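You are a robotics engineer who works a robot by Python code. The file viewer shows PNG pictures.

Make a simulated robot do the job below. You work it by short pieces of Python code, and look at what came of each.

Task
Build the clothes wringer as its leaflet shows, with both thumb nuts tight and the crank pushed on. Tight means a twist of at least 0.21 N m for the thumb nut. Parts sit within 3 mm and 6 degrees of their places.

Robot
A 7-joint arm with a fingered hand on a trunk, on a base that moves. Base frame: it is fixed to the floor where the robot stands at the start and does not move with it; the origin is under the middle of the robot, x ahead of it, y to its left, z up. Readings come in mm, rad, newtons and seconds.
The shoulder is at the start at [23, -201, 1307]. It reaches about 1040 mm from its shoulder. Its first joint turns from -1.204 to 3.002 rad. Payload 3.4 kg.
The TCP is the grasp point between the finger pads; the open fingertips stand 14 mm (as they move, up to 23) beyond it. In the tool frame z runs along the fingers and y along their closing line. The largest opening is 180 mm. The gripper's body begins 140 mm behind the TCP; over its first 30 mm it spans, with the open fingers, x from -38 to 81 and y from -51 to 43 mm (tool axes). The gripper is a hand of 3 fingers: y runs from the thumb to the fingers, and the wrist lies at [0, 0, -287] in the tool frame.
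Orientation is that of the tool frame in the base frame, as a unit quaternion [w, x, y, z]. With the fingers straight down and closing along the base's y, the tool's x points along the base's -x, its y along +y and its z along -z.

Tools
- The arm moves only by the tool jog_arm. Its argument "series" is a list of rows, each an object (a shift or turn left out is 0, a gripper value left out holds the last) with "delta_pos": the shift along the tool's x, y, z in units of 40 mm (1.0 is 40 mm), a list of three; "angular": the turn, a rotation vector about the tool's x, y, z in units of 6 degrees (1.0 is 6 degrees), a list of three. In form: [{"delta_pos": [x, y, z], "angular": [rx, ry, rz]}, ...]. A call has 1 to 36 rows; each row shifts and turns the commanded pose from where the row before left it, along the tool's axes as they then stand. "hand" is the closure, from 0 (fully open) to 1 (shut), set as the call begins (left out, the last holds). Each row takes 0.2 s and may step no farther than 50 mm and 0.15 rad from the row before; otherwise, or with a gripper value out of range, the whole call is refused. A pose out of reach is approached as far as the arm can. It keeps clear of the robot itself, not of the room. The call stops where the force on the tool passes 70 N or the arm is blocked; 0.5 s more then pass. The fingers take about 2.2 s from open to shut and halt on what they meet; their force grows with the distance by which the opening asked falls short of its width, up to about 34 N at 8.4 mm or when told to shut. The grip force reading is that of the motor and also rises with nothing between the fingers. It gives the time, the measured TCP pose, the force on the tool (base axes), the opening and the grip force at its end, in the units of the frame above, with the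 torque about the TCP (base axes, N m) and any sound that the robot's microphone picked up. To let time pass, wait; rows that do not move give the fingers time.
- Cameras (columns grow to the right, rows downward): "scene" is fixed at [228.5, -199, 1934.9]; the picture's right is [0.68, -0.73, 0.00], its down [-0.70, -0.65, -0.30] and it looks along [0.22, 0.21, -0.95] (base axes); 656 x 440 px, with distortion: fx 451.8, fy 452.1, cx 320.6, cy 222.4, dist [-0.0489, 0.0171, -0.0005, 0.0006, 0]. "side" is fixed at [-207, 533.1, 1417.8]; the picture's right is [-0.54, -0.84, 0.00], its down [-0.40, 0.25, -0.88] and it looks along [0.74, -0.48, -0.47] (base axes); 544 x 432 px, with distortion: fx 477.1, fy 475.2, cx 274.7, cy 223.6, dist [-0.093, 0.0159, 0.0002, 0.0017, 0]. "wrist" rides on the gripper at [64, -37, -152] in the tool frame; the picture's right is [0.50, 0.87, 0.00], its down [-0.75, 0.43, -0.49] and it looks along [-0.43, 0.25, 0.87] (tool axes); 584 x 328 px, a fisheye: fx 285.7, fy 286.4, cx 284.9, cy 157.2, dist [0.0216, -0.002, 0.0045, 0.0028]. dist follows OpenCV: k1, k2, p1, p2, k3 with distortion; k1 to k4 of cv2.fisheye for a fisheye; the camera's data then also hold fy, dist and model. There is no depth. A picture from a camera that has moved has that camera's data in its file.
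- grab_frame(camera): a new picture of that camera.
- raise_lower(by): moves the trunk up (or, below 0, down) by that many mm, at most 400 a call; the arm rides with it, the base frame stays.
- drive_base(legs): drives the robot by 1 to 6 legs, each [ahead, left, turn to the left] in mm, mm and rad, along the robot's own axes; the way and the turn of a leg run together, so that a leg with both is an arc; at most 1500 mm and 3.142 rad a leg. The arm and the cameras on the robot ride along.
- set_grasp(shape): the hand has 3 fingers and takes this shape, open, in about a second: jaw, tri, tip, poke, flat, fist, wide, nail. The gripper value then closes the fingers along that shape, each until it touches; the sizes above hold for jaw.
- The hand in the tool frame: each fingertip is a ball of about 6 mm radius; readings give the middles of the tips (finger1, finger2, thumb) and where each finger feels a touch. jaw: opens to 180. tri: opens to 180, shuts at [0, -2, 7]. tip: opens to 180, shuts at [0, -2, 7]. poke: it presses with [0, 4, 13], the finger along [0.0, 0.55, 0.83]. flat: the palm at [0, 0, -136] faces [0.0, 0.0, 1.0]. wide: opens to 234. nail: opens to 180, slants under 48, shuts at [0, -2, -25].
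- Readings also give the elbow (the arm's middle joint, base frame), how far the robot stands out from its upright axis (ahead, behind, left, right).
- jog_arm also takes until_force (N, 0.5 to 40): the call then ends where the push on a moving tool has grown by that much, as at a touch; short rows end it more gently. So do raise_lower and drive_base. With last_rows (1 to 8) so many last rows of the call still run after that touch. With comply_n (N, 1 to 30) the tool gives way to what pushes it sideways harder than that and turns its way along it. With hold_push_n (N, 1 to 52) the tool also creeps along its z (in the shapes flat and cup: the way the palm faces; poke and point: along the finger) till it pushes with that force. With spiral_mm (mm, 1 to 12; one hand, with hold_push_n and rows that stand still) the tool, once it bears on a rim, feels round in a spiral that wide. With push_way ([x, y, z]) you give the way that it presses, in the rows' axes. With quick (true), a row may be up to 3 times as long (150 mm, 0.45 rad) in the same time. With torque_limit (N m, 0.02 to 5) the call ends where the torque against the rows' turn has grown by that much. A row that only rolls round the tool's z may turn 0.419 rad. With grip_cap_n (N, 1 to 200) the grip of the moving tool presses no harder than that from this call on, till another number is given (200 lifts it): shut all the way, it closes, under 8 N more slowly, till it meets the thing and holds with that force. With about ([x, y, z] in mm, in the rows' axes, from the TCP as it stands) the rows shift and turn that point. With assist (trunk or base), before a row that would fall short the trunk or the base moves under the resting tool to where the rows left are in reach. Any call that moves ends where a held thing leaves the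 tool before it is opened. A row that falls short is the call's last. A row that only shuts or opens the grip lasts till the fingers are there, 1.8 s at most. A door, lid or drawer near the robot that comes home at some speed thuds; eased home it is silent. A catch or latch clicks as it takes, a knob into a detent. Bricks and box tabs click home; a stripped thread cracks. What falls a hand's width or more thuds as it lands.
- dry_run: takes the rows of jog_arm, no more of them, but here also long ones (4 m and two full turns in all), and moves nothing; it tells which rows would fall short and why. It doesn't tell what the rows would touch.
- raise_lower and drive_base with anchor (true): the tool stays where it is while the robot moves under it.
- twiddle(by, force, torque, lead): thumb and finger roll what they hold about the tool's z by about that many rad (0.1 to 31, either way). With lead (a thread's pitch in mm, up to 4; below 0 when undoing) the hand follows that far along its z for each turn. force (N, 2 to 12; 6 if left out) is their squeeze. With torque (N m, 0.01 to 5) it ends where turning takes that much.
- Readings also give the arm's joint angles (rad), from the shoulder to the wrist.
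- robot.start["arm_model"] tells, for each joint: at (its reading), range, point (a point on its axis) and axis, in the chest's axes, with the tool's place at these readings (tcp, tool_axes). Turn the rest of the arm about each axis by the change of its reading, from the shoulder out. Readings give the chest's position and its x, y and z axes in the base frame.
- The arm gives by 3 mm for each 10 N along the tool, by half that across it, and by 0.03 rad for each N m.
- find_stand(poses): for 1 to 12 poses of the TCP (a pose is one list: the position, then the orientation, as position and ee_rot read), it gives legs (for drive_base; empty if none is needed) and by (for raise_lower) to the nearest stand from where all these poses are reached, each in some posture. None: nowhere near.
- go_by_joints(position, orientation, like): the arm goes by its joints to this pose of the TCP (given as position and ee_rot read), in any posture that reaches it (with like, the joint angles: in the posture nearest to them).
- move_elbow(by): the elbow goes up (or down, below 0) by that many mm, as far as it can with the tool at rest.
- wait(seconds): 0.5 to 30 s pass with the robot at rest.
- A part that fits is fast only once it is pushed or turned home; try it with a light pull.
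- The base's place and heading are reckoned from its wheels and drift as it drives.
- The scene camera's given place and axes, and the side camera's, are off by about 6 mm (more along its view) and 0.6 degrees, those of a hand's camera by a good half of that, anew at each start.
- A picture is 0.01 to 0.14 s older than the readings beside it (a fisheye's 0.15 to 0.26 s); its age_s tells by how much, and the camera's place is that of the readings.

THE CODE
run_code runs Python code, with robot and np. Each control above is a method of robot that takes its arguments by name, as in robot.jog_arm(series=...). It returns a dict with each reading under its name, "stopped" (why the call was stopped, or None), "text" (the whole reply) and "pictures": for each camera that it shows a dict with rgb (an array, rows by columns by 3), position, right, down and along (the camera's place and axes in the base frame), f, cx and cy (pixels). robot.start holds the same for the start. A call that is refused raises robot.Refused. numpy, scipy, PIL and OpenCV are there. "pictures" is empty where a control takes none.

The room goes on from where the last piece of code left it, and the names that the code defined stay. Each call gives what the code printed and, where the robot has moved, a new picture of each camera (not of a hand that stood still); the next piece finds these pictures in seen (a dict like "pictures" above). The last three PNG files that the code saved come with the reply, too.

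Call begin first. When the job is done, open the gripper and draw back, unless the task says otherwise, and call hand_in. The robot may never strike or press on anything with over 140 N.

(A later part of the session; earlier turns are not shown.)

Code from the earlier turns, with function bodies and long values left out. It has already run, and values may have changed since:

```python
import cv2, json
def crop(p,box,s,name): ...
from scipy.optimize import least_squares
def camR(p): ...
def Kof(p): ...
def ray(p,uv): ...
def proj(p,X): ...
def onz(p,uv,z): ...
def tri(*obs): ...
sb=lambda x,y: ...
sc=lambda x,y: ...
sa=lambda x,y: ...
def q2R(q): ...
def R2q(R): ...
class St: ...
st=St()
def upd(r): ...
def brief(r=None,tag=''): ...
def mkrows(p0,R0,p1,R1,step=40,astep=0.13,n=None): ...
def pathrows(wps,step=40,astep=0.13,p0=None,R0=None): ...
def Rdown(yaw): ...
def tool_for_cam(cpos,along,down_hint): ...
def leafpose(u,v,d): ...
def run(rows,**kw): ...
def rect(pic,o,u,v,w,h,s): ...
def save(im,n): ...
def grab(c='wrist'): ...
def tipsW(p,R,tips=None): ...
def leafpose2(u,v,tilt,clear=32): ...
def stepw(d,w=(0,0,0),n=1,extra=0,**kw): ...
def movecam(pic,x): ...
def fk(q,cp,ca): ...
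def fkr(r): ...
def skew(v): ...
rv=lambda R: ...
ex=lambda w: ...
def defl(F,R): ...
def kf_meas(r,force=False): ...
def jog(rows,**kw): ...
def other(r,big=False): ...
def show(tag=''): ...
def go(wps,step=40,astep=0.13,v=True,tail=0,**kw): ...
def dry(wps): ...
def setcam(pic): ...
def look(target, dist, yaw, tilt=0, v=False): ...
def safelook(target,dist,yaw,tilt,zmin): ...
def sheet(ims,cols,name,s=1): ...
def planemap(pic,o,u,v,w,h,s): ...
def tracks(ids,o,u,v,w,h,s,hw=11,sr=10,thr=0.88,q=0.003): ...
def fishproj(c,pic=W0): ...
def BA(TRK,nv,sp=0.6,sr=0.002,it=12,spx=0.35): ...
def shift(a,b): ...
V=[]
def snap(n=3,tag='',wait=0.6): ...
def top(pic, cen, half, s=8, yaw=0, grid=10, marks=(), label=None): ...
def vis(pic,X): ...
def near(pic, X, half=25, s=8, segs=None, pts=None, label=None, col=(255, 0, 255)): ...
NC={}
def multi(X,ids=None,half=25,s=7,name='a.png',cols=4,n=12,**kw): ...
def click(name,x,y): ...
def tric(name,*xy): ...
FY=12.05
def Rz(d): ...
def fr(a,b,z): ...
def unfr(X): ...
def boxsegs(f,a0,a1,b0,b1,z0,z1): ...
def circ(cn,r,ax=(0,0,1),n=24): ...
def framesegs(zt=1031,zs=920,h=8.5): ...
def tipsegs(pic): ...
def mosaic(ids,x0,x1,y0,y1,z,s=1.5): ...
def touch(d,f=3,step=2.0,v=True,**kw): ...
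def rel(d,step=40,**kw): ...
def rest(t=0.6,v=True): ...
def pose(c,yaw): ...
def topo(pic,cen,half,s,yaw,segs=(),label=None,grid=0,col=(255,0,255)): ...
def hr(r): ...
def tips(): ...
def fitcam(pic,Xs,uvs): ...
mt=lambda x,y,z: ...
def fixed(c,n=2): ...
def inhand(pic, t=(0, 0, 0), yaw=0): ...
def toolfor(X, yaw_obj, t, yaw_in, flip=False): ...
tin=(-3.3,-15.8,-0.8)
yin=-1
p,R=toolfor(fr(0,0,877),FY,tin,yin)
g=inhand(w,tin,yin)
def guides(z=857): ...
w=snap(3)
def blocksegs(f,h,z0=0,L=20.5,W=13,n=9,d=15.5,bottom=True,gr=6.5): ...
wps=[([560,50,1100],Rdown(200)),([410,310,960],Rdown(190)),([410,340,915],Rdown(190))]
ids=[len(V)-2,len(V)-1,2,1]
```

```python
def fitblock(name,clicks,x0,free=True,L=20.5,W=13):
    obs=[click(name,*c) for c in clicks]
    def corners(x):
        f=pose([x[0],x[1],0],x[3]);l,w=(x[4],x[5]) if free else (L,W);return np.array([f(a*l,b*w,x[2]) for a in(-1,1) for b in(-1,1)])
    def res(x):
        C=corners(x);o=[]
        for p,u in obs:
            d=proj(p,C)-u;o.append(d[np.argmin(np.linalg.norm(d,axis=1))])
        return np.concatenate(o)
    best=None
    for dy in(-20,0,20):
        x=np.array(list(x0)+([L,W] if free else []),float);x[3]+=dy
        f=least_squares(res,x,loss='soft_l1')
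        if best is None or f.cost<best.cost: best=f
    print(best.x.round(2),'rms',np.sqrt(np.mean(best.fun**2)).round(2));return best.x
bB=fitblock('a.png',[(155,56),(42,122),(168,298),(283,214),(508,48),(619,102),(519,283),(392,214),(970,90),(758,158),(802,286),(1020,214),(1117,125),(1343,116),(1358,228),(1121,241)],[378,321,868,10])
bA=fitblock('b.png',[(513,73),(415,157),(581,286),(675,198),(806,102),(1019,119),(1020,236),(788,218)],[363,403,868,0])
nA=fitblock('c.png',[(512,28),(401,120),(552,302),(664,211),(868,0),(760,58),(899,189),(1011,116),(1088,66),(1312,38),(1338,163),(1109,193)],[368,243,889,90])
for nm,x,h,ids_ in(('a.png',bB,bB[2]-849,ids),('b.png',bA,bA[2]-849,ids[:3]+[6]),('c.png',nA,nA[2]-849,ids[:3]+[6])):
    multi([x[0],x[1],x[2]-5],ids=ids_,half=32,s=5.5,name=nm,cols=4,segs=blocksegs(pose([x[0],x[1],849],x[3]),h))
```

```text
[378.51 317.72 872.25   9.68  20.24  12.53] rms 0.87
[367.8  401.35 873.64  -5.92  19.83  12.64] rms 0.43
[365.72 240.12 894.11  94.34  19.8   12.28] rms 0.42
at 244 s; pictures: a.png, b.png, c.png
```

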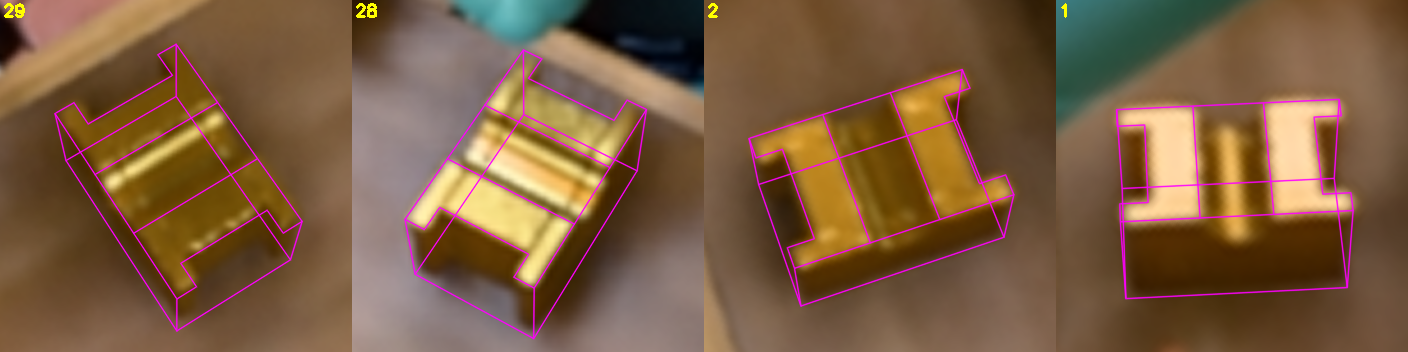

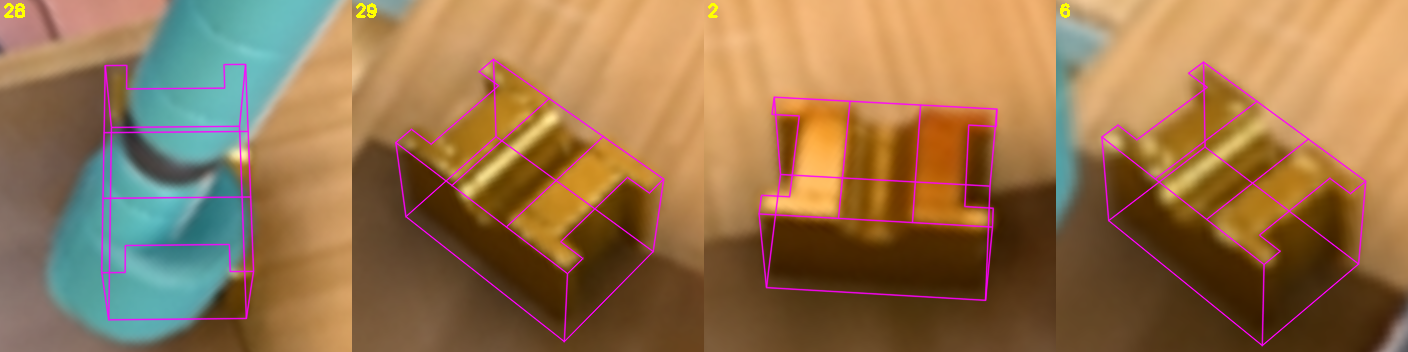

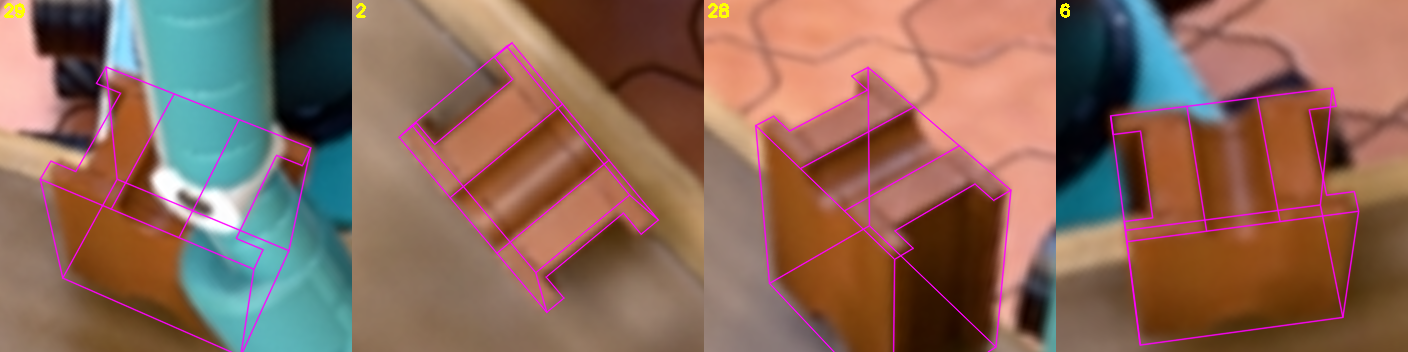

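```python
BL_,BW_=20.1,12.6
def bs(f,h,**k): return blocksegs(f,h,L=BL_,W=BW_,n=8.9,d=15.3,**k)
R=Rdown(189.7);bc=np.array([378.3,318.0,0]);p=bc+9*R[:,1]+[0,0,871.5]
go([(p+[0,0,40],R)],hand=hr(42));w=snap(2)
a=near(w,bc+[0,0,868],45,5,segs=bs(pose(bc+[0,0,849],9.7),23)+tipsegs(w))
save(a,'a.png')
```

```text
t 247.0 est [379.9 308.8 911.5] read [380.0, 308.5, 911.4] F [0.2, 0.8, 0.6] T [0.01, 0.0, -0.03] w 71.9 ff 0.0
at 248 s; pictures: scene, wrist, side, a.png
```

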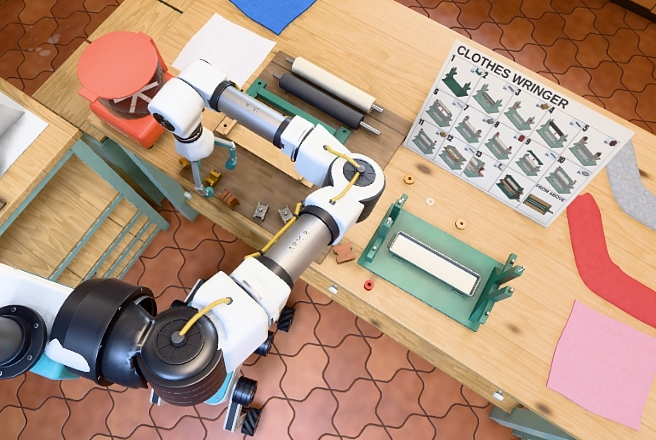

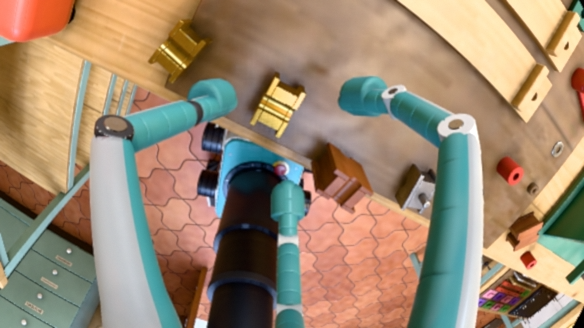

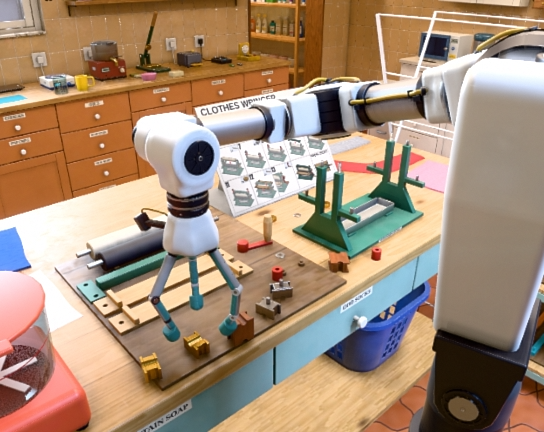

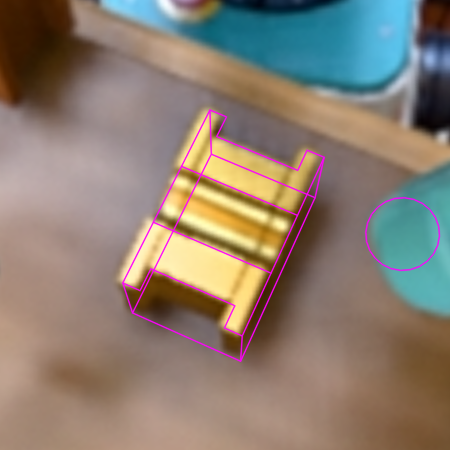

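```python
p[2]=867.5
r=go([(p,R)],step=5,until_force=4)
if not r['stopped']:
    jog([{}],hand=1,grip_cap_n=10);rest();tips()
    w=snap(2);a=near(w,bc+[0,0,865],40,6,segs=bs(pose(bc+[0,0,849],9.7),23)+tipsegs(w))
    rel([0,0,10],step=4);rel([0,0,50],step=20);tips()
    w=snap(3);g=inhand(w,(0,-9,18.5),90)
    b=near(w,g(0,0,15),40,6,segs=bs(g,23)+tipsegs(w))
    s=near(fixed('side'),g(0,0,15),40,6,segs=bs(g,23))
    sheet([a,b,s],3,'a.png')
```

```text
t 249.9 est [379.9 309.1 867.7] read [380.1, 309.1, 868.1] F [0.4, -0.1, 0.2] T [0.01, -0.02, 0.01] w 71.9 ff 0.1 
rest t 252.7 est [379.9 309.1 867.7] read [380.6, 308.9, 867.9] F [-0.1, 0.4, -0.3] T [-0.01, -0.01, 0.0] w 29.9 ff 9.8 
    > touch: [[10.6, 6.0, 5.3], [-9.7, 6.5, 5.0], [0.4, -18.5, 7.2]]
   tips [[10.3, 10.4, 4.4], [-11.1, 9.7, 4.7], [0.3, -22.8, 7.5]] touch [[10.6, 6.0, 5.3], [-9.7, 6.5, 5.0], [0.4, -18.5, 7.2]] w 29.9 ff 9.8
 t 254.4 est [379.8 309.2 877.7] read [379.6, 309.4, 877.8] F [0.2, 0.9, -1.2] T [-0.01, 0.02, 0.0] w 30.0 ff 10.7 
    > touch: [[8.9, 5.8, 5.7], [-9.3, 6.3, 5.4], [0.2, -18.7, 7.4]]
 t 255.4 est [380.  308.8 927.4] read [380.5, 307.7, 926.4] F [-0.2, -0.9, -1.5] T [0.03, 0.02, 0.0] w 30.0 ff 9.9 
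    > touch: [[9.1, 5.6, 5.3], [-9.0, 5.7, 4.6], [0.2, -19.0, 6.8]]
   tips [[9.5, 9.5, 4.7], [-9.3, 9.5, 3.5], [0.3, -22.8, 7.5]] touch [[9.1, 5.6, 5.3], [-9.0, 5.7, 4.6], [0.2, -19.0, 6.8]] w 30.0 ff 9.9
at 256 s; pictures: scene, wrist, side, a.png
```

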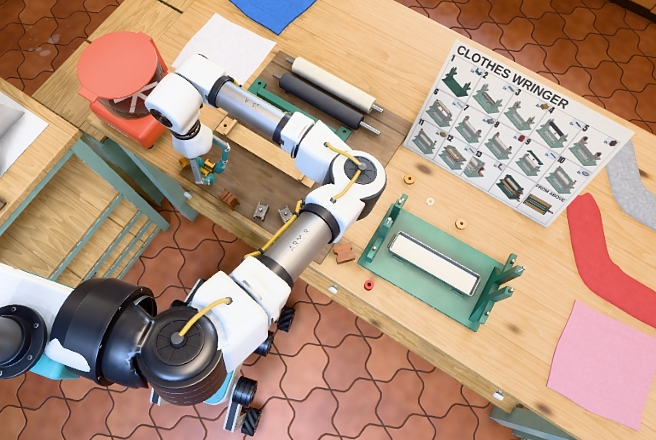

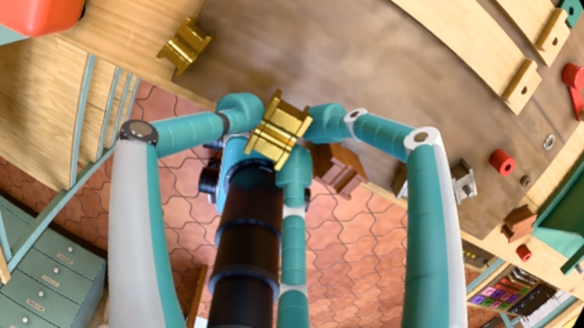

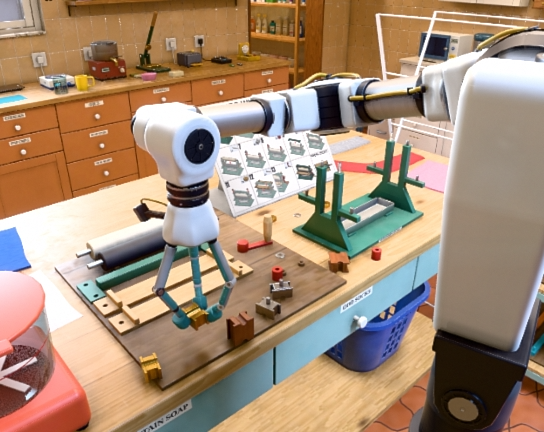

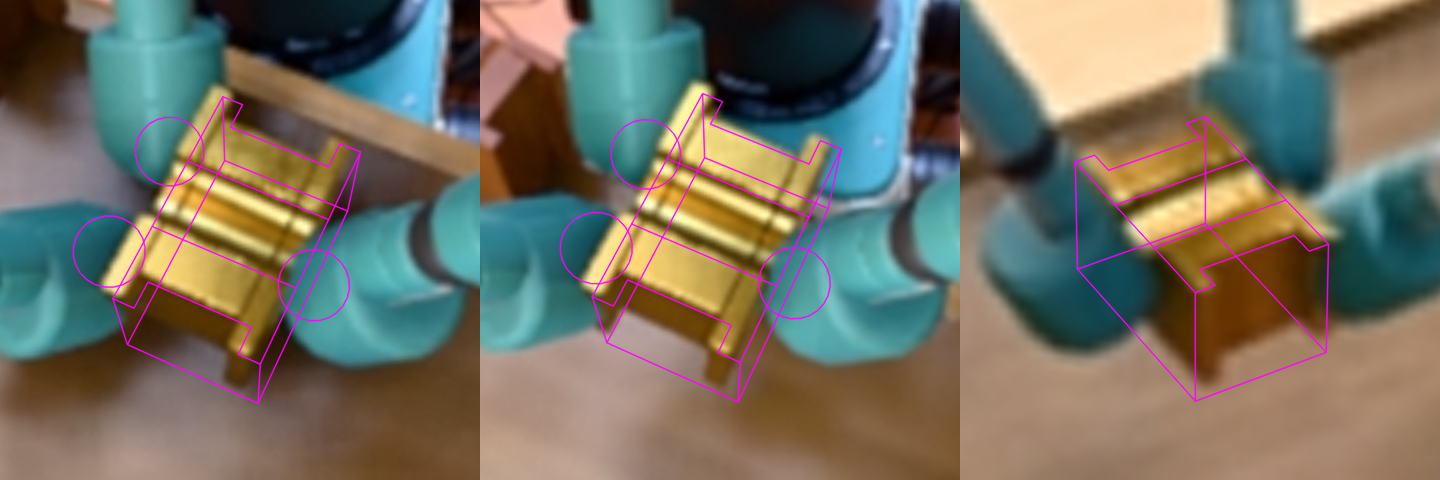

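```python
def views(pics,X,half=32,s=10,name='a.png',**kw):
    ims=[];NC[name]=[]
    for p in pics: ims.append(near(p,X,half,s,**kw));NC[name].append(near.last)
    NC[name+'g']=(len(ims),ims[0].shape[1],ims[0].shape[0]);sheet(ims,len(ims),name)
sd=fixed('side',4)
views([w,sd],g(0,0,15))
```

```text
at 256 s; pictures: a.png
```

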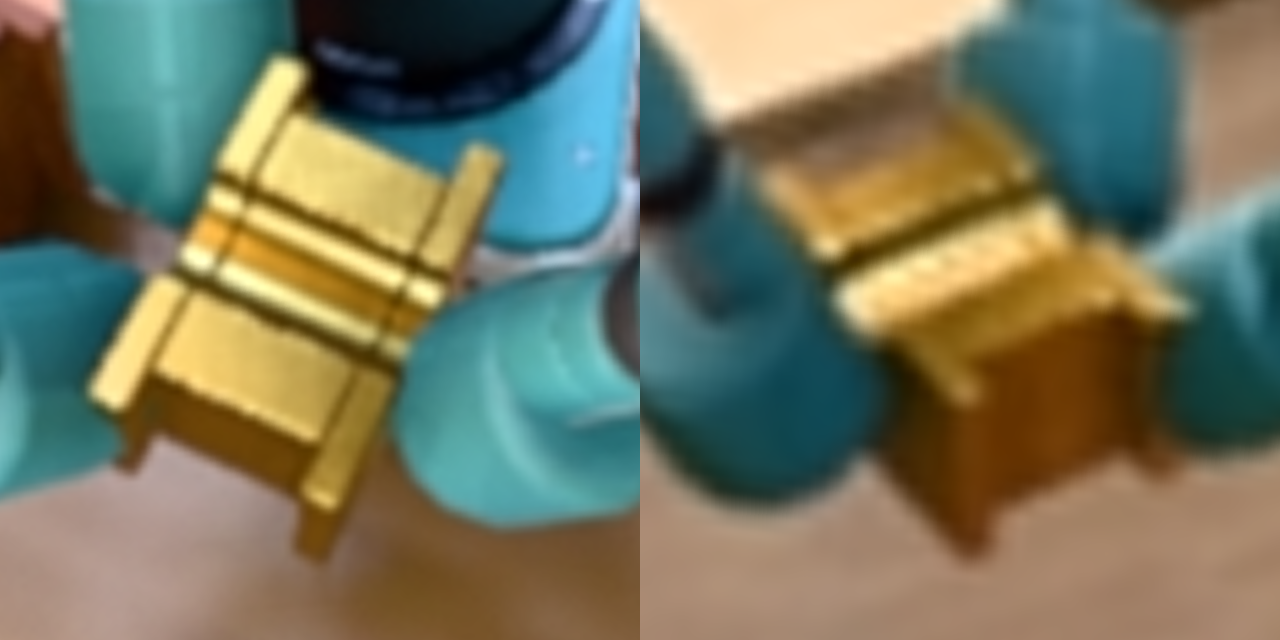

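```python
M0=np.array([[1,0,0],[0,-1,0],[0,0,-1.]])   # block axes in the tool frame: a=tool x, b=-tool y, z=-tool z
def held(pic,x,M=None):
    M=M0 if M is None else M
    Rb=pic['Re']@ex(x[3:6])@M;o=pic['pe']+pic['Re']@x[:3]
    return lambda a,b,z:o+Rb@np.array([a,b,z],float)
def fitheld(w,name,pairs,x0,sig=(3,3,1.5,.15,.1,.1),M=None,soff=1.5):
    obs=[(click(name,*c),P_) for c,P_ in pairs];x0=np.array(list(x0)+[0,0],float);sig=np.array(list(sig)+[soff]*2)
    def res(x):
        f=held(w,x,M);o=[]
        for (p,u),P_ in obs:
            X=f(*P_)
            if p['model']!='fisheye': X=X+x[6]*p['right']+x[7]*p['down']
            o.append((proj(p,X)-u)/0.4)
        return np.r_[np.concatenate(o),(x-x0)/sig]
    f=least_squares(res,x0,loss='soft_l1',x_scale=sig);C=np.linalg.inv(f.jac.T@f.jac)
    print('t',f.x[:3].round(2),'deg',np.degrees(f.x[3:6]).round(1),'off',f.x[6:].round(1),'+-',np.sqrt(np.diag(C))[:3].round(2),np.degrees(np.sqrt(np.diag(C))[3:6]).round(1),'res px',(np.linalg.norm(f.fun[:2*len(obs)].reshape(-1,2),axis=1)*.4).round(1))
    return f.x[:6]
L,W_,n_,d_,H=20.1,12.6,8.9,15.3,23
xin=fitheld(w,'a.png',[((275,52),(-L,-W_,H)),((505,152),(-L,W_,H)),((86,398),(L,-W_,H)),((333,514),(L,W_,H)),((154,370),(d_,-n_,H)),((319,447),(d_,n_,H)),((291,108),(-d_,-n_,H)),((446,184),(-d_,n_,H)),
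 ((323,566),(L,W_,0)),((293,551),(L,n_,0)),((136,477),(L,-n_,0)),((154,432),(d_,-n_,0)),
 ((958,408),(-L,W_,H)),((1195,312),(-L,-W_,H)),((965,562),(-L,W_,0)),((1183,470),(-L,-W_,0)),((978,105),(L,-W_,H))],[0,-7,17.5,0,0,0])
g=held(w,xin);views([w,sd],g(0,0,15),segs=bs(g,H))
```

```text
t [-1.28 -5.49 17.77] deg [-3.8 -2.1  0.3] off [-1.3  0. ] +- [0.26 0.22 0.61] [0.5 0.5 0.3] res px [0.2 0.4 0.3 0.2 1.1 0.5 0.5 1.2 0.2 0.5 0.2 1.2 0.7 1.1 1.1 1.1 0.2]
at 256 s; pictures: a.png
```

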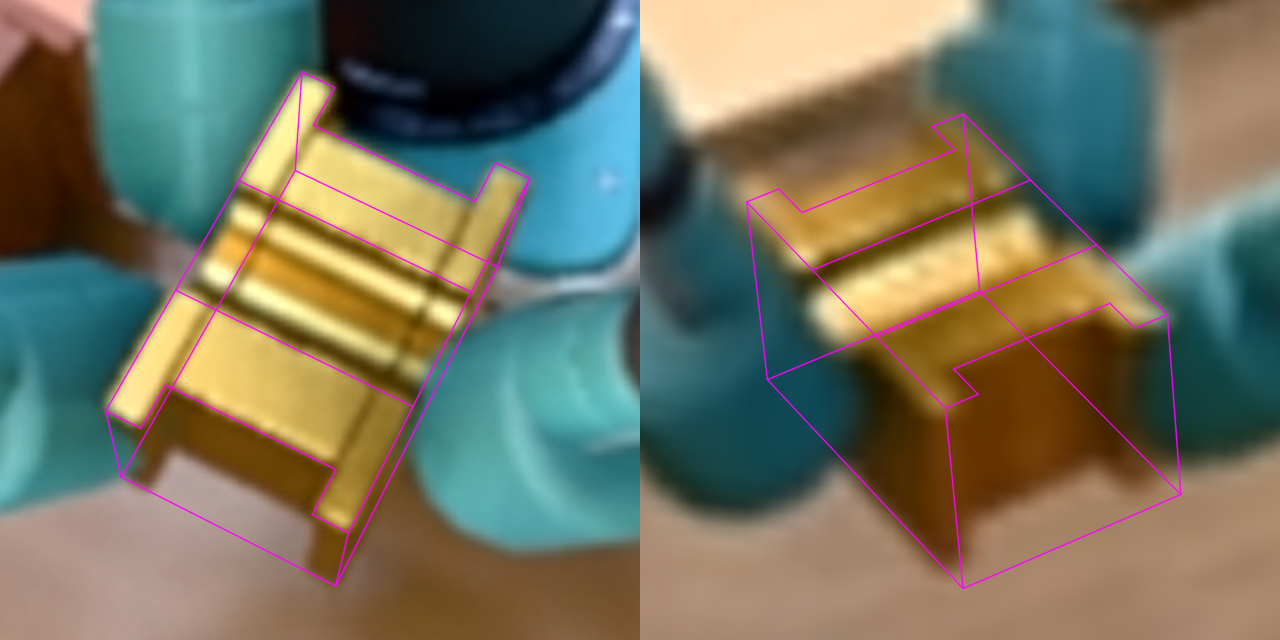

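```python
H=22
xin=fitheld(w,'a.png',[((302,70),(-L,-W_,H)),((531,180),(-L,W_,H)),((104,414),(L,-W_,H)),((347,533),(L,W_,H)),((170,386),(d_,-n_,H)),((334,466),(d_,n_,H)),((316,126),(-d_,-n_,H)),((471,206),(-d_,n_,H)),
 ((335,585),(L,W_,0)),((307,570),(L,n_,0)),((150,491),(L,-n_,0)),((170,448),(d_,-n_,0)),
 ((943,418),(-L,W_,H)),((1178,322),(-L,-W_,H)),((950,572),(-L,W_,0)),((1166,478),(-L,-W_,0)),((962,115),(L,-W_,H))],[0,-7,17.5,0,0,0])
def toolat(X,Rb,x,M=None):
    M=M0 if M is None else M
    R=Rb@(ex(x[3:6])@M).T;return np.array(X,float)-R@x[:3],R
def postsegs(sb_,zt=1030,zs=990,off=(0,0,0)):
    f=lambda a,b,z:fr(a+off[0],b+off[1],z+off[2]);S=[]
    for sa_ in(-1,1):
        S+=boxsegs(f,sa_*24.5-8,sa_*24.5+8,sb_*138-8,sb_*138+8,zs,zt)[1:]
        S+=[circ(f(sa_*24.5,sb_*138,1053 if sa_*sb_<0 else 1043),3.5)]
    return S
p,R=toolat(fr(0,-138,1062),Rz(FY),xin)
wps=[(st.pe*[1,1,0]+[0,0,1000],None),([480,120,1110],None),(p+[0,0,30],R)]
print(dry(wps+[(p-[0,0,145],R)]))
go(wps);go([(p,R)],step=10);tips()
p,R=toolat(fr(0,-138,1036),Rz(FY),xin);go([(p,R)],step=6,until_force=3)
w=snap(3);g=held(w,xin);sd=fixed('side',4)
views([w,sd],fr(0,-138,1040),half=45,s=8,segs=bs(g,H)[:1]+postsegs(-1))
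```

```text
t [-1.04 -5.63 16.78] deg [-3.8 -1.7  0.5] off [-0.2  0.1] +- [0.26 0.22 0.6 ] [0.5 0.5 0.3] res px [0.5 0.2 0.6 0.1 0.8 0.7 0.4 0.8 0.1 0.7 0.1 0.8 0.6 1.  0.7 0.8 0.2]
every row is in reach
fingertips at the last pose, as now bent (base frame): [[633.0, -381.0, 929.0], [615.0, -385.0, 929.0], [617.0, -350.0, 929.0]]
 t 261.4 est [ 622.  -373.1 1108.6] read [622.1, -373.2, 1108.5] F [-0.8, 0.9, -0.9] T [0.02, -0.01, 0.0] w 29.2 ff 9.7 
    > touch: [[7.7, 6.2, 4.8], [-8.9, 5.9, 5.7], [-0.7, -18.8, 7.6]]
 t 262.7 est [ 620.9 -373.5 1078.4] read [621.0, -373.6, 1078.5] F [0.8, 0.1, -1.2] T [0.01, 0.01, -0.02] w 28.8 ff 9.9 
    > touch: [[7.9, 6.7, 4.9], [-7.4, 6.2, 5.6], [-0.3, -18.9, 7.5]]
   tips [[8.8, 9.5, 3.3], [-8.0, 9.5, 4.2], [0.3, -22.8, 7.5]] touch [[7.9, 6.7, 4.9], [-7.4, 6.2, 5.6], [-0.3, -18.9, 7.5]] w 28.8 ff 9.9
 t 264.3 est [ 620.9 -373.  1052.5] read [621.1, -372.0, 1052.6] F [-0.2, 0.2, -1.2] T [0.0, -0.01, 0.03] w 28.8 ff 10.2 
    > touch: [[7.7, 6.3, 5.6], [-8.3, 6.0, 5.1], [0.9, -18.5, 7.1]]
at 265 s; pictures: scene, wrist, side, a.png
```

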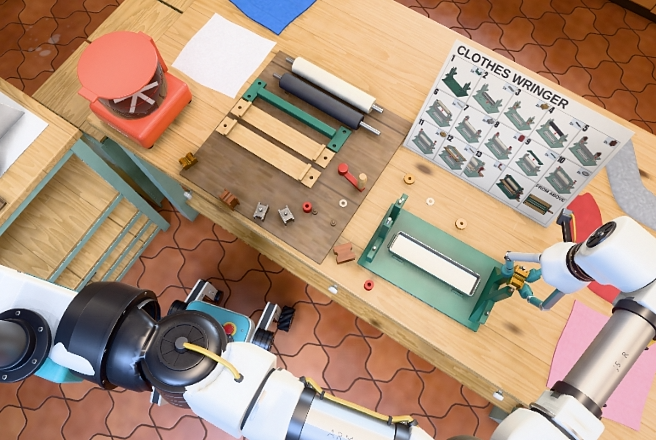

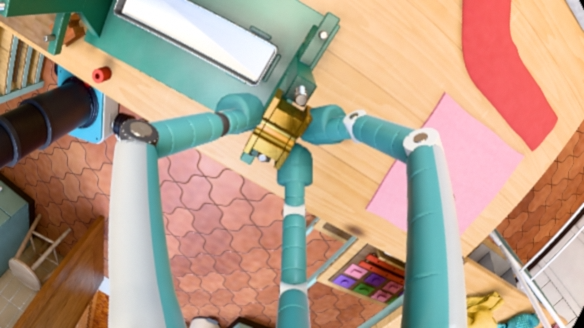

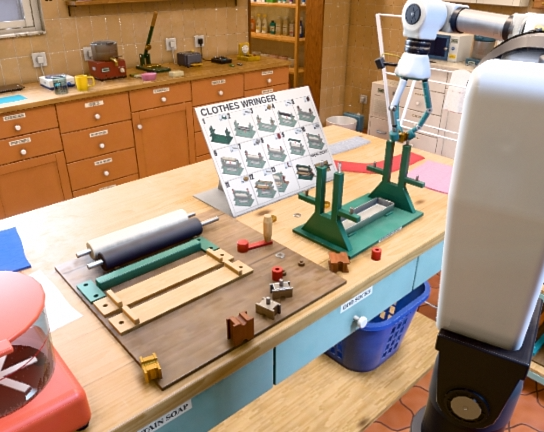

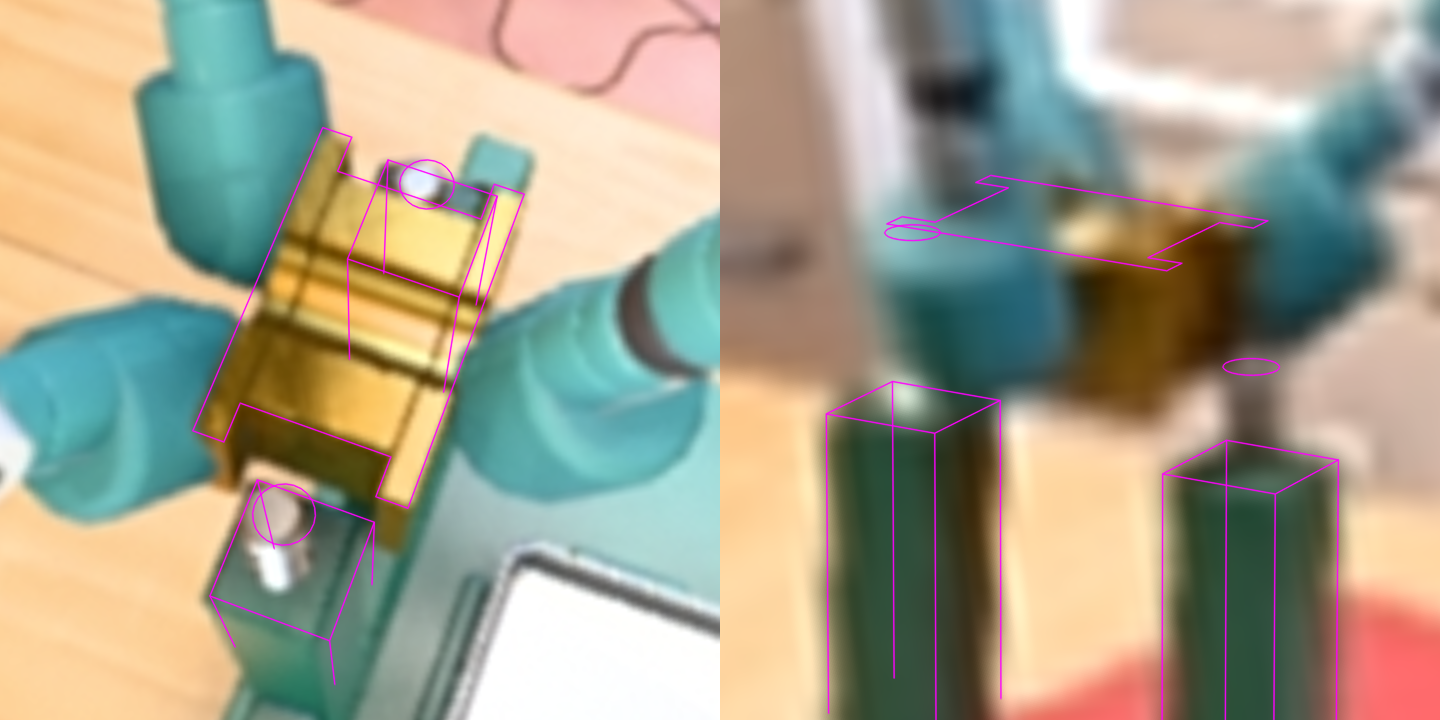

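```python
def frel(a,b,z,**k): return rel(Rz(FY)@np.array([a,b,z],float),**k)
frel(-0.1,-0.8,0)
r=touch([0,0,-18],3,1.0);print('block bottom z',(st.pe+st.Re@xin[:3]))
w=snap(2);g=held(w,xin)
views([w,fixed('side')],g(0,0,15),half=45,s=8,segs=bs(g,H)[:1]+postsegs(-1))
```

```text
t 265.5 est [ 620.7 -373.6 1052.6] read [620.1, -373.0, 1052.4] F [0.9, -0.4, -2.4] T [-0.04, 0.02, 0.0] w 28.8 ff 9.7 
    > touch: [[7.9, 6.0, 5.0], [-8.6, 6.5, 4.5], [0.0, -19.2, 7.3]]
touch t 269.4 est [ 620.6 -373.9 1034.8] read [620.0, -375.0, 1035.5] F [-0.1, -0.4, -1.6] T [-0.01, 0.01, 0.0] w 28.8 ff 9.8 
    > touch: [[7.7, 6.2, 5.1], [-8.4, 6.2, 4.5], [0.2, -20.4, 6.5]]
block bottom z [ 618.571 -367.427 1018.42 ]
at 270 s; pictures: scene, wrist, side, a.png
```

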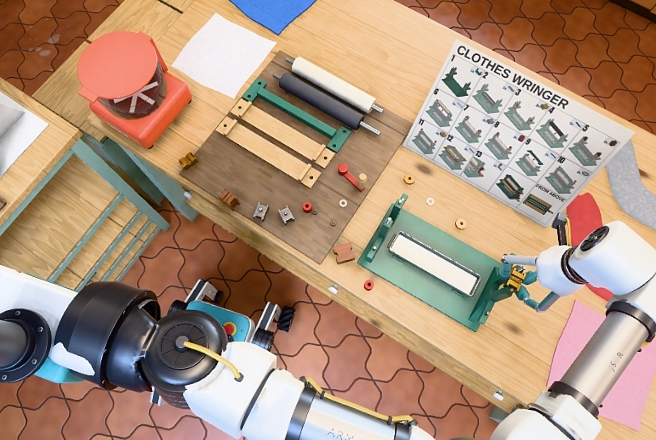

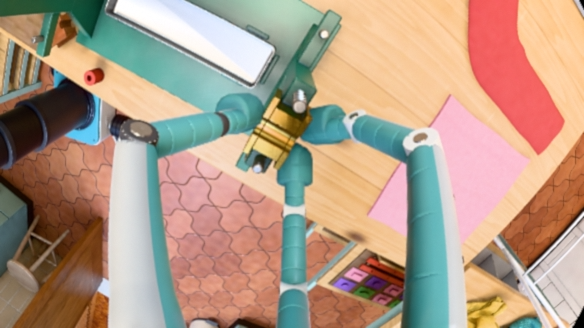

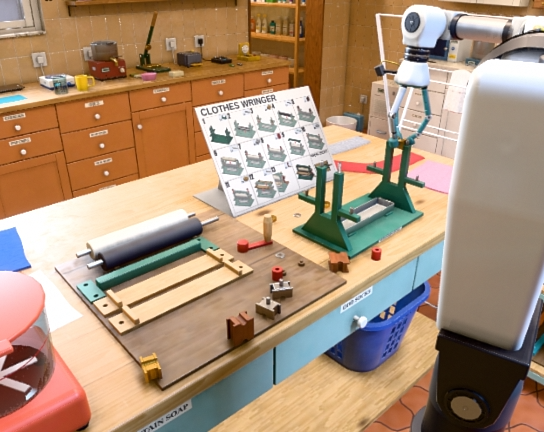

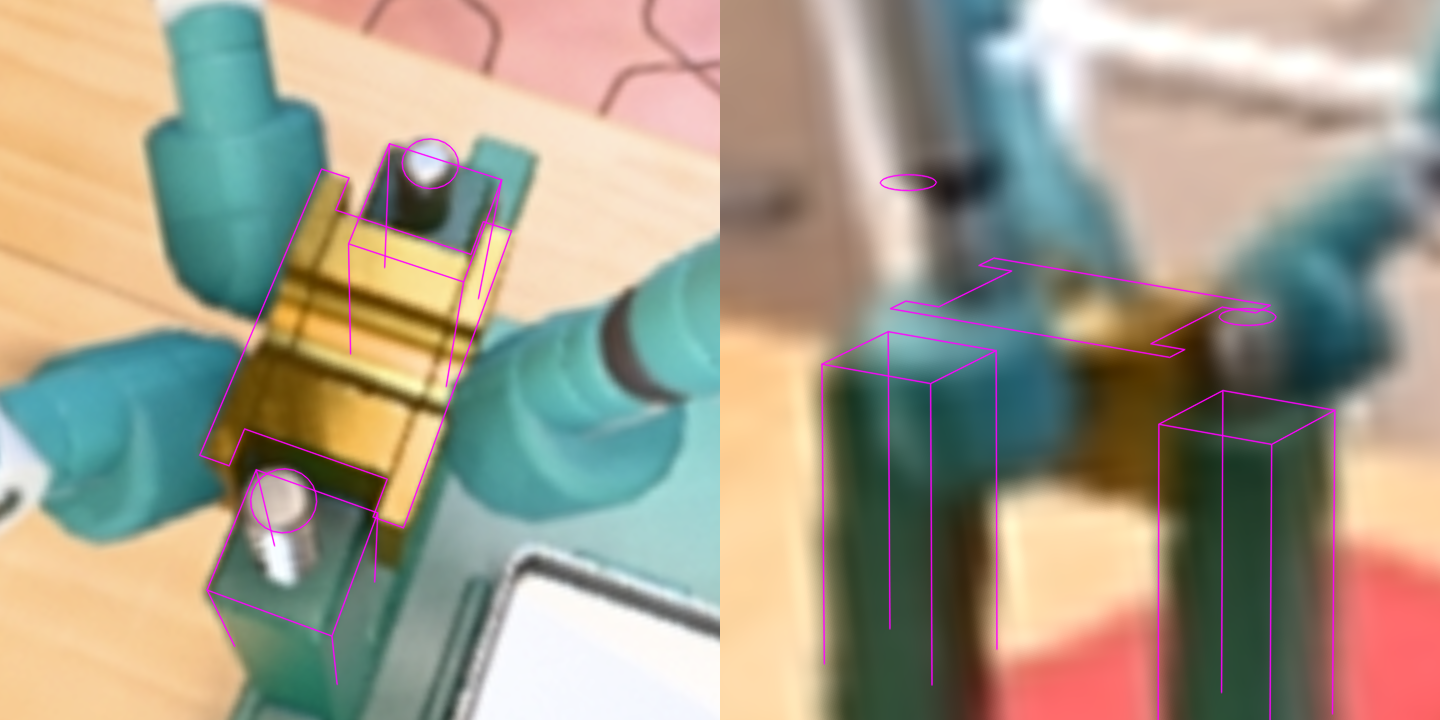

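```python
def slide(zend,x,f=4,chunk=45,step=2.5):
    for k in range(8):
        z=(st.pe+st.Re@x[:3])[2]
        if z-zend<0.7: break
        r=touch([0,0,-min(chunk,z-zend)],f,step,v=False);show();print('   part at',unfr(st.pe+st.Re@x[:3]).round(1))
        if r['stopped']: break
    return r
r=slide(912,xin);tips()
w=snap(2);g=held(w,xin)
views([w,fixed('side')],g(0,0,15),half=45,s=8,segs=bs(g,H)[:1])
```

```text
t 274.1 est [ 620.8 -374.   989.9] read [621.8, -374.4, 990.3] F [-1.1, -0.5, 0.1] T [-0.05, 0.01, 0.01] w 28.9 ff 10.2 
    > touch: [[7.7, 6.3, 4.2], [-7.5, 5.9, 5.1], [-0.2, -19.9, 6.4]]
   part at [  -0.1 -138.6  973.5]
 t 278.1 est [ 621.  -374.3  945. ] read [621.4, -375.5, 945.5] F [-0.5, 0.7, -0.9] T [0.01, 0.0, -0.02] w 29.3 ff 9.8 
    > touch: [[7.7, 5.7, 5.4], [-7.3, 6.1, 4.3], [-0.2, -19.2, 7.0]]
   part at [  -0.  -138.9  928.6]
 t 280.4 est [ 621.5 -374.9  931.6] read [622.0, -375.4, 931.6] F [-0.5, 0.7, -0.4] T [0.03, 0.01, -0.04] w 30.0 ff 9.9 STOP:stopped in row 7: the force on the tool changed by as much as was asked; the commanded pose now lies on the row's line, as far along as the tool got
    > touch: [[7.8, 5.5, 4.9], [-8.1, 5.3, 4.2], [0.0, -20.2, 6.3]]
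   part at [   0.4 -139.6  915.2]
   tips [[8.8, 9.5, 3.3], [-8.0, 9.5, 4.2], [0.3, -22.8, 7.5]] touch [[7.8, 5.5, 4.9], [-8.1, 5.3, 4.2], [0.0, -20.2, 6.3]] w 30.0 ff 9.9
at 281 s; pictures: scene, wrist, side, a.png
```

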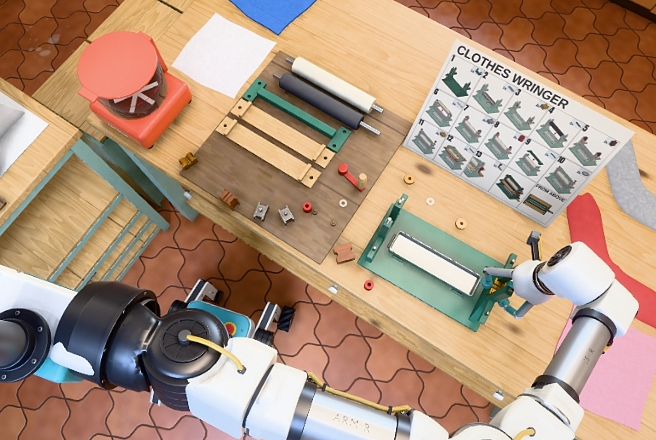

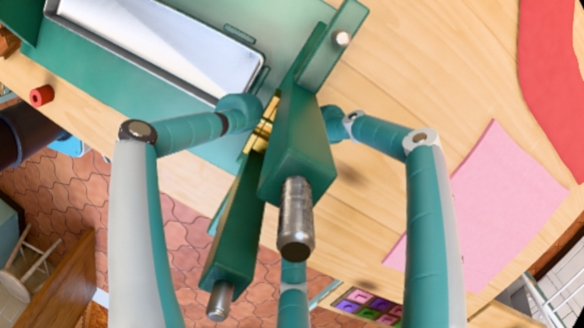

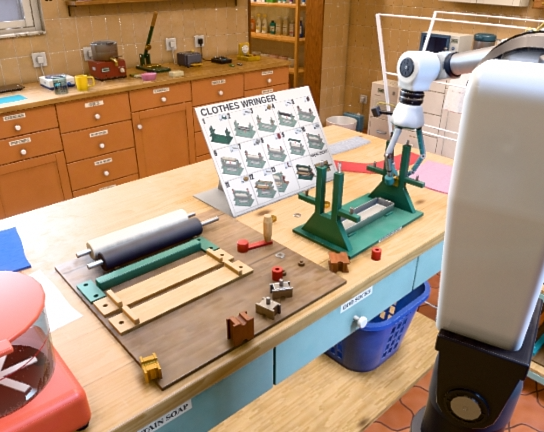

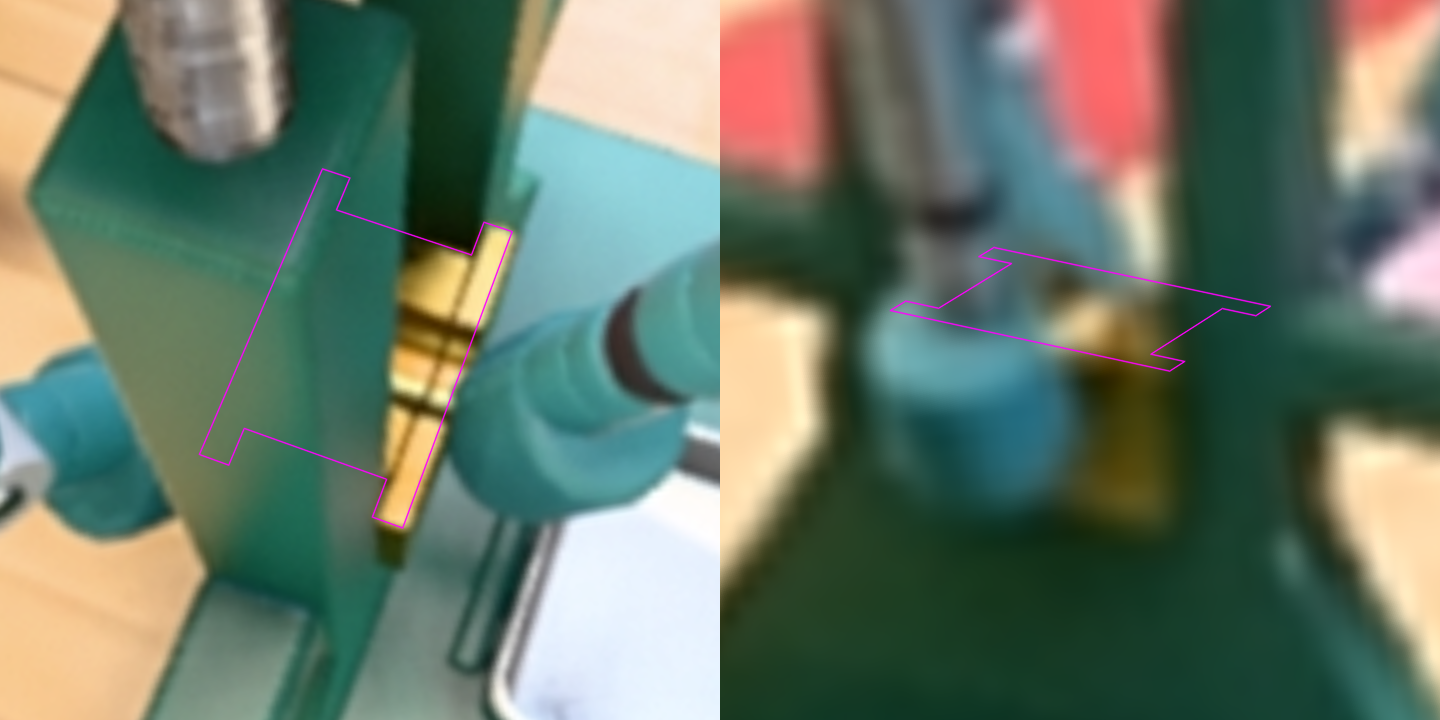

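```python
w=snap(4)
cn=fr(24.5,-138,1042);d=cn-w['position'];d[2]=0;d/=np.linalg.norm(d);u=np.cross(d,[0,0,1.])
im=rect(w,cn-3.5*d-u*10+[0,0,16],u,[0,0,-1],20,32,22)
for k in range(0,33,2): cv2.line(im,(0,k*22),(14,k*22),(255,0,255),1)
save(im,'a.png')
jog([{}],hand=hr(36));tips()
r=rel([0,0,60],step=10,until_force=5);r=rel([0,0,110],step=20,until_force=5)
```

```text
tips [[30.8, 18.0, 7.5], [-30.9, 18.3, 7.1], [0.2, -37.3, 5.9]] touch None w 60.1 ff 0.1
 t 285.8 est [ 621.3 -375.2  991.4] read [621.1, -375.8, 991.2] F [-0.7, -0.4, 0.7] T [-0.03, 0.01, 0.02] w 60.4 ff 0.2 
 t 290.8 est [ 620.9 -375.8 1101.1] read [620.1, -376.9, 1100.6] F [-0.7, -0.2, -0.5] T [-0.01, -0.02, -0.02] w 60.4 ff 0.1
at 291 s; pictures: scene, wrist, side, a.png
```

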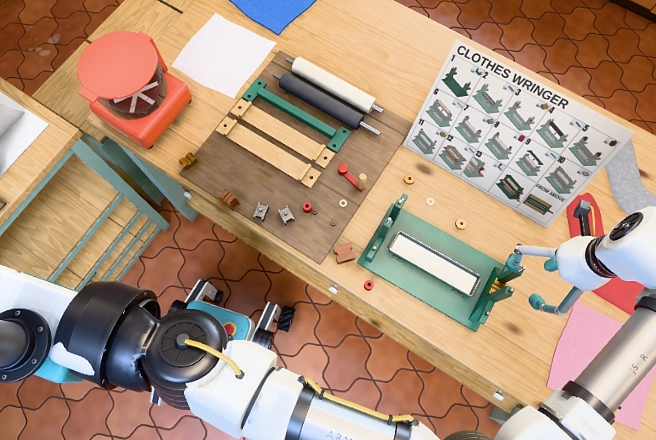

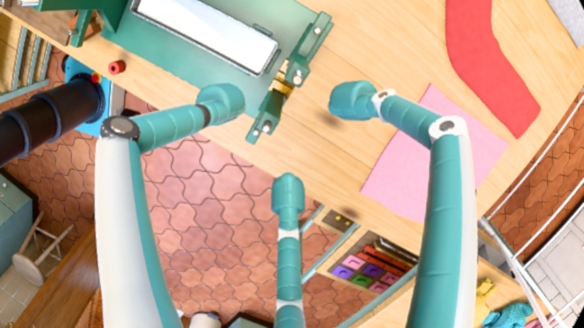

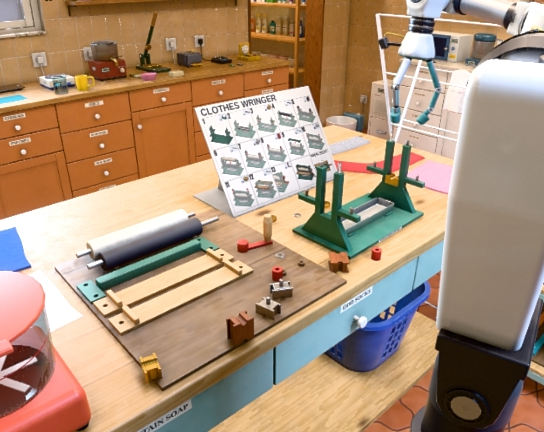

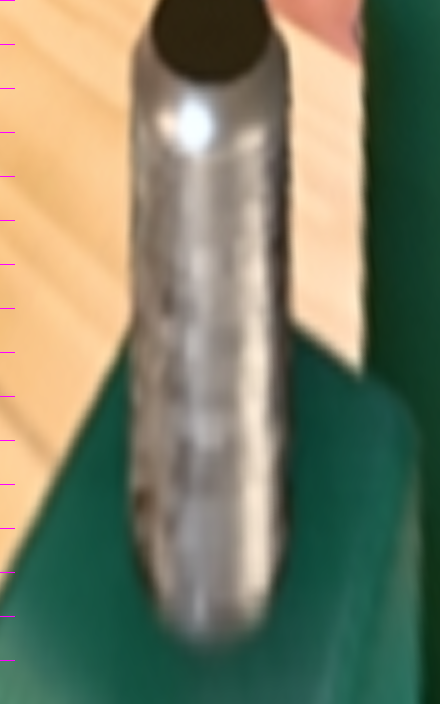

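```python
S1=fixed('scene');D1=fixed('side')
ed=[(118,32),(158,58),(140,88),(110,98),(80,68),(92,42),(148,42)]
im=np.ascontiguousarray(cv2.resize(D1['rgb'][200:,:200],None,fx=4,fy=4))
for z,col in((1000,(255,0,0)),(1050,(0,255,0)),(1100,(0,0,255))):
    X=onz(S1,ed,z);A=np.c_[2*X[:,:2],np.ones(len(X))];s=np.linalg.lstsq(A,(X[:,:2]**2).sum(1),rcond=None)[0];r_=np.sqrt(s[2]+s[0]**2+s[1]**2);print(z,s[:2].round(),r_.round())
    u=(proj(D1,circ([s[0],s[1],z],r_))-[0,200])*4;cv2.polylines(im,[u.astype(np.int32)],False,col,1)
save(im,'a.png')
```

```text
1000 [406. 649.] 97.0
1050 [397. 603.] 91.0
1100 [387. 557.] 86.0
at 291 s; pictures: a.png
```

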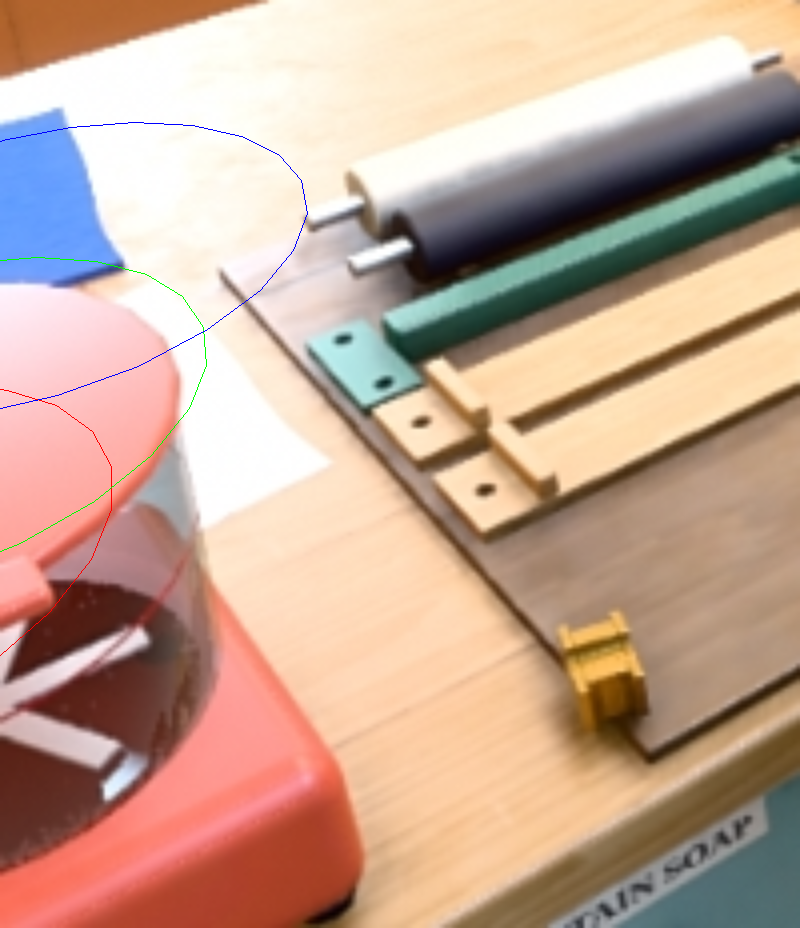

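```python
def hover_block(c,yaw_tool,yaw_blk,h,zb=849,dy=7.5,via=(),r0=42,dz=40):
    R=Rdown(yaw_tool);c=np.array([c[0],c[1],0.]);p=c+dy*R[:,1]+[0,0,zb+h-3.5+dz]
    wps=list(via)+[(p+[0,0,50],R)]
    t=dry(wps+[(p-[0,0,dz],R)]);print(t.split('\nfing')[0])
    if 'every row' not in t: return
    go(wps,hand=hr(r0));go([(p,R)],step=15);w=snap(2)
    views([w],c+[0,0,zb+h-5],half=36,s=9,segs=bs(pose(c+[0,0,zb],yaw_blk),h))
    return w
w=hover_block(bA,174.1,-5.9,22.5,via=[([560,50,1110],Rdown(180)),([420,330,1000],None)])
```

```text
every row is in reach
 t 296.3 est [367.4 394.7 958.6] read [367.4, 394.9, 958.8] F [0.1, -0.6, -0.2] T [0.02, 0.01, 0.02] w 71.9 ff 0.0 
 t 297.7 est [367.3 393.4 907.6] read [367.6, 392.9, 907.1] F [-0.1, 0.7, 0.0] T [0.01, 0.0, 0.0] w 71.9 ff 0.2
at 298 s; pictures: scene, wrist, side, a.png
```

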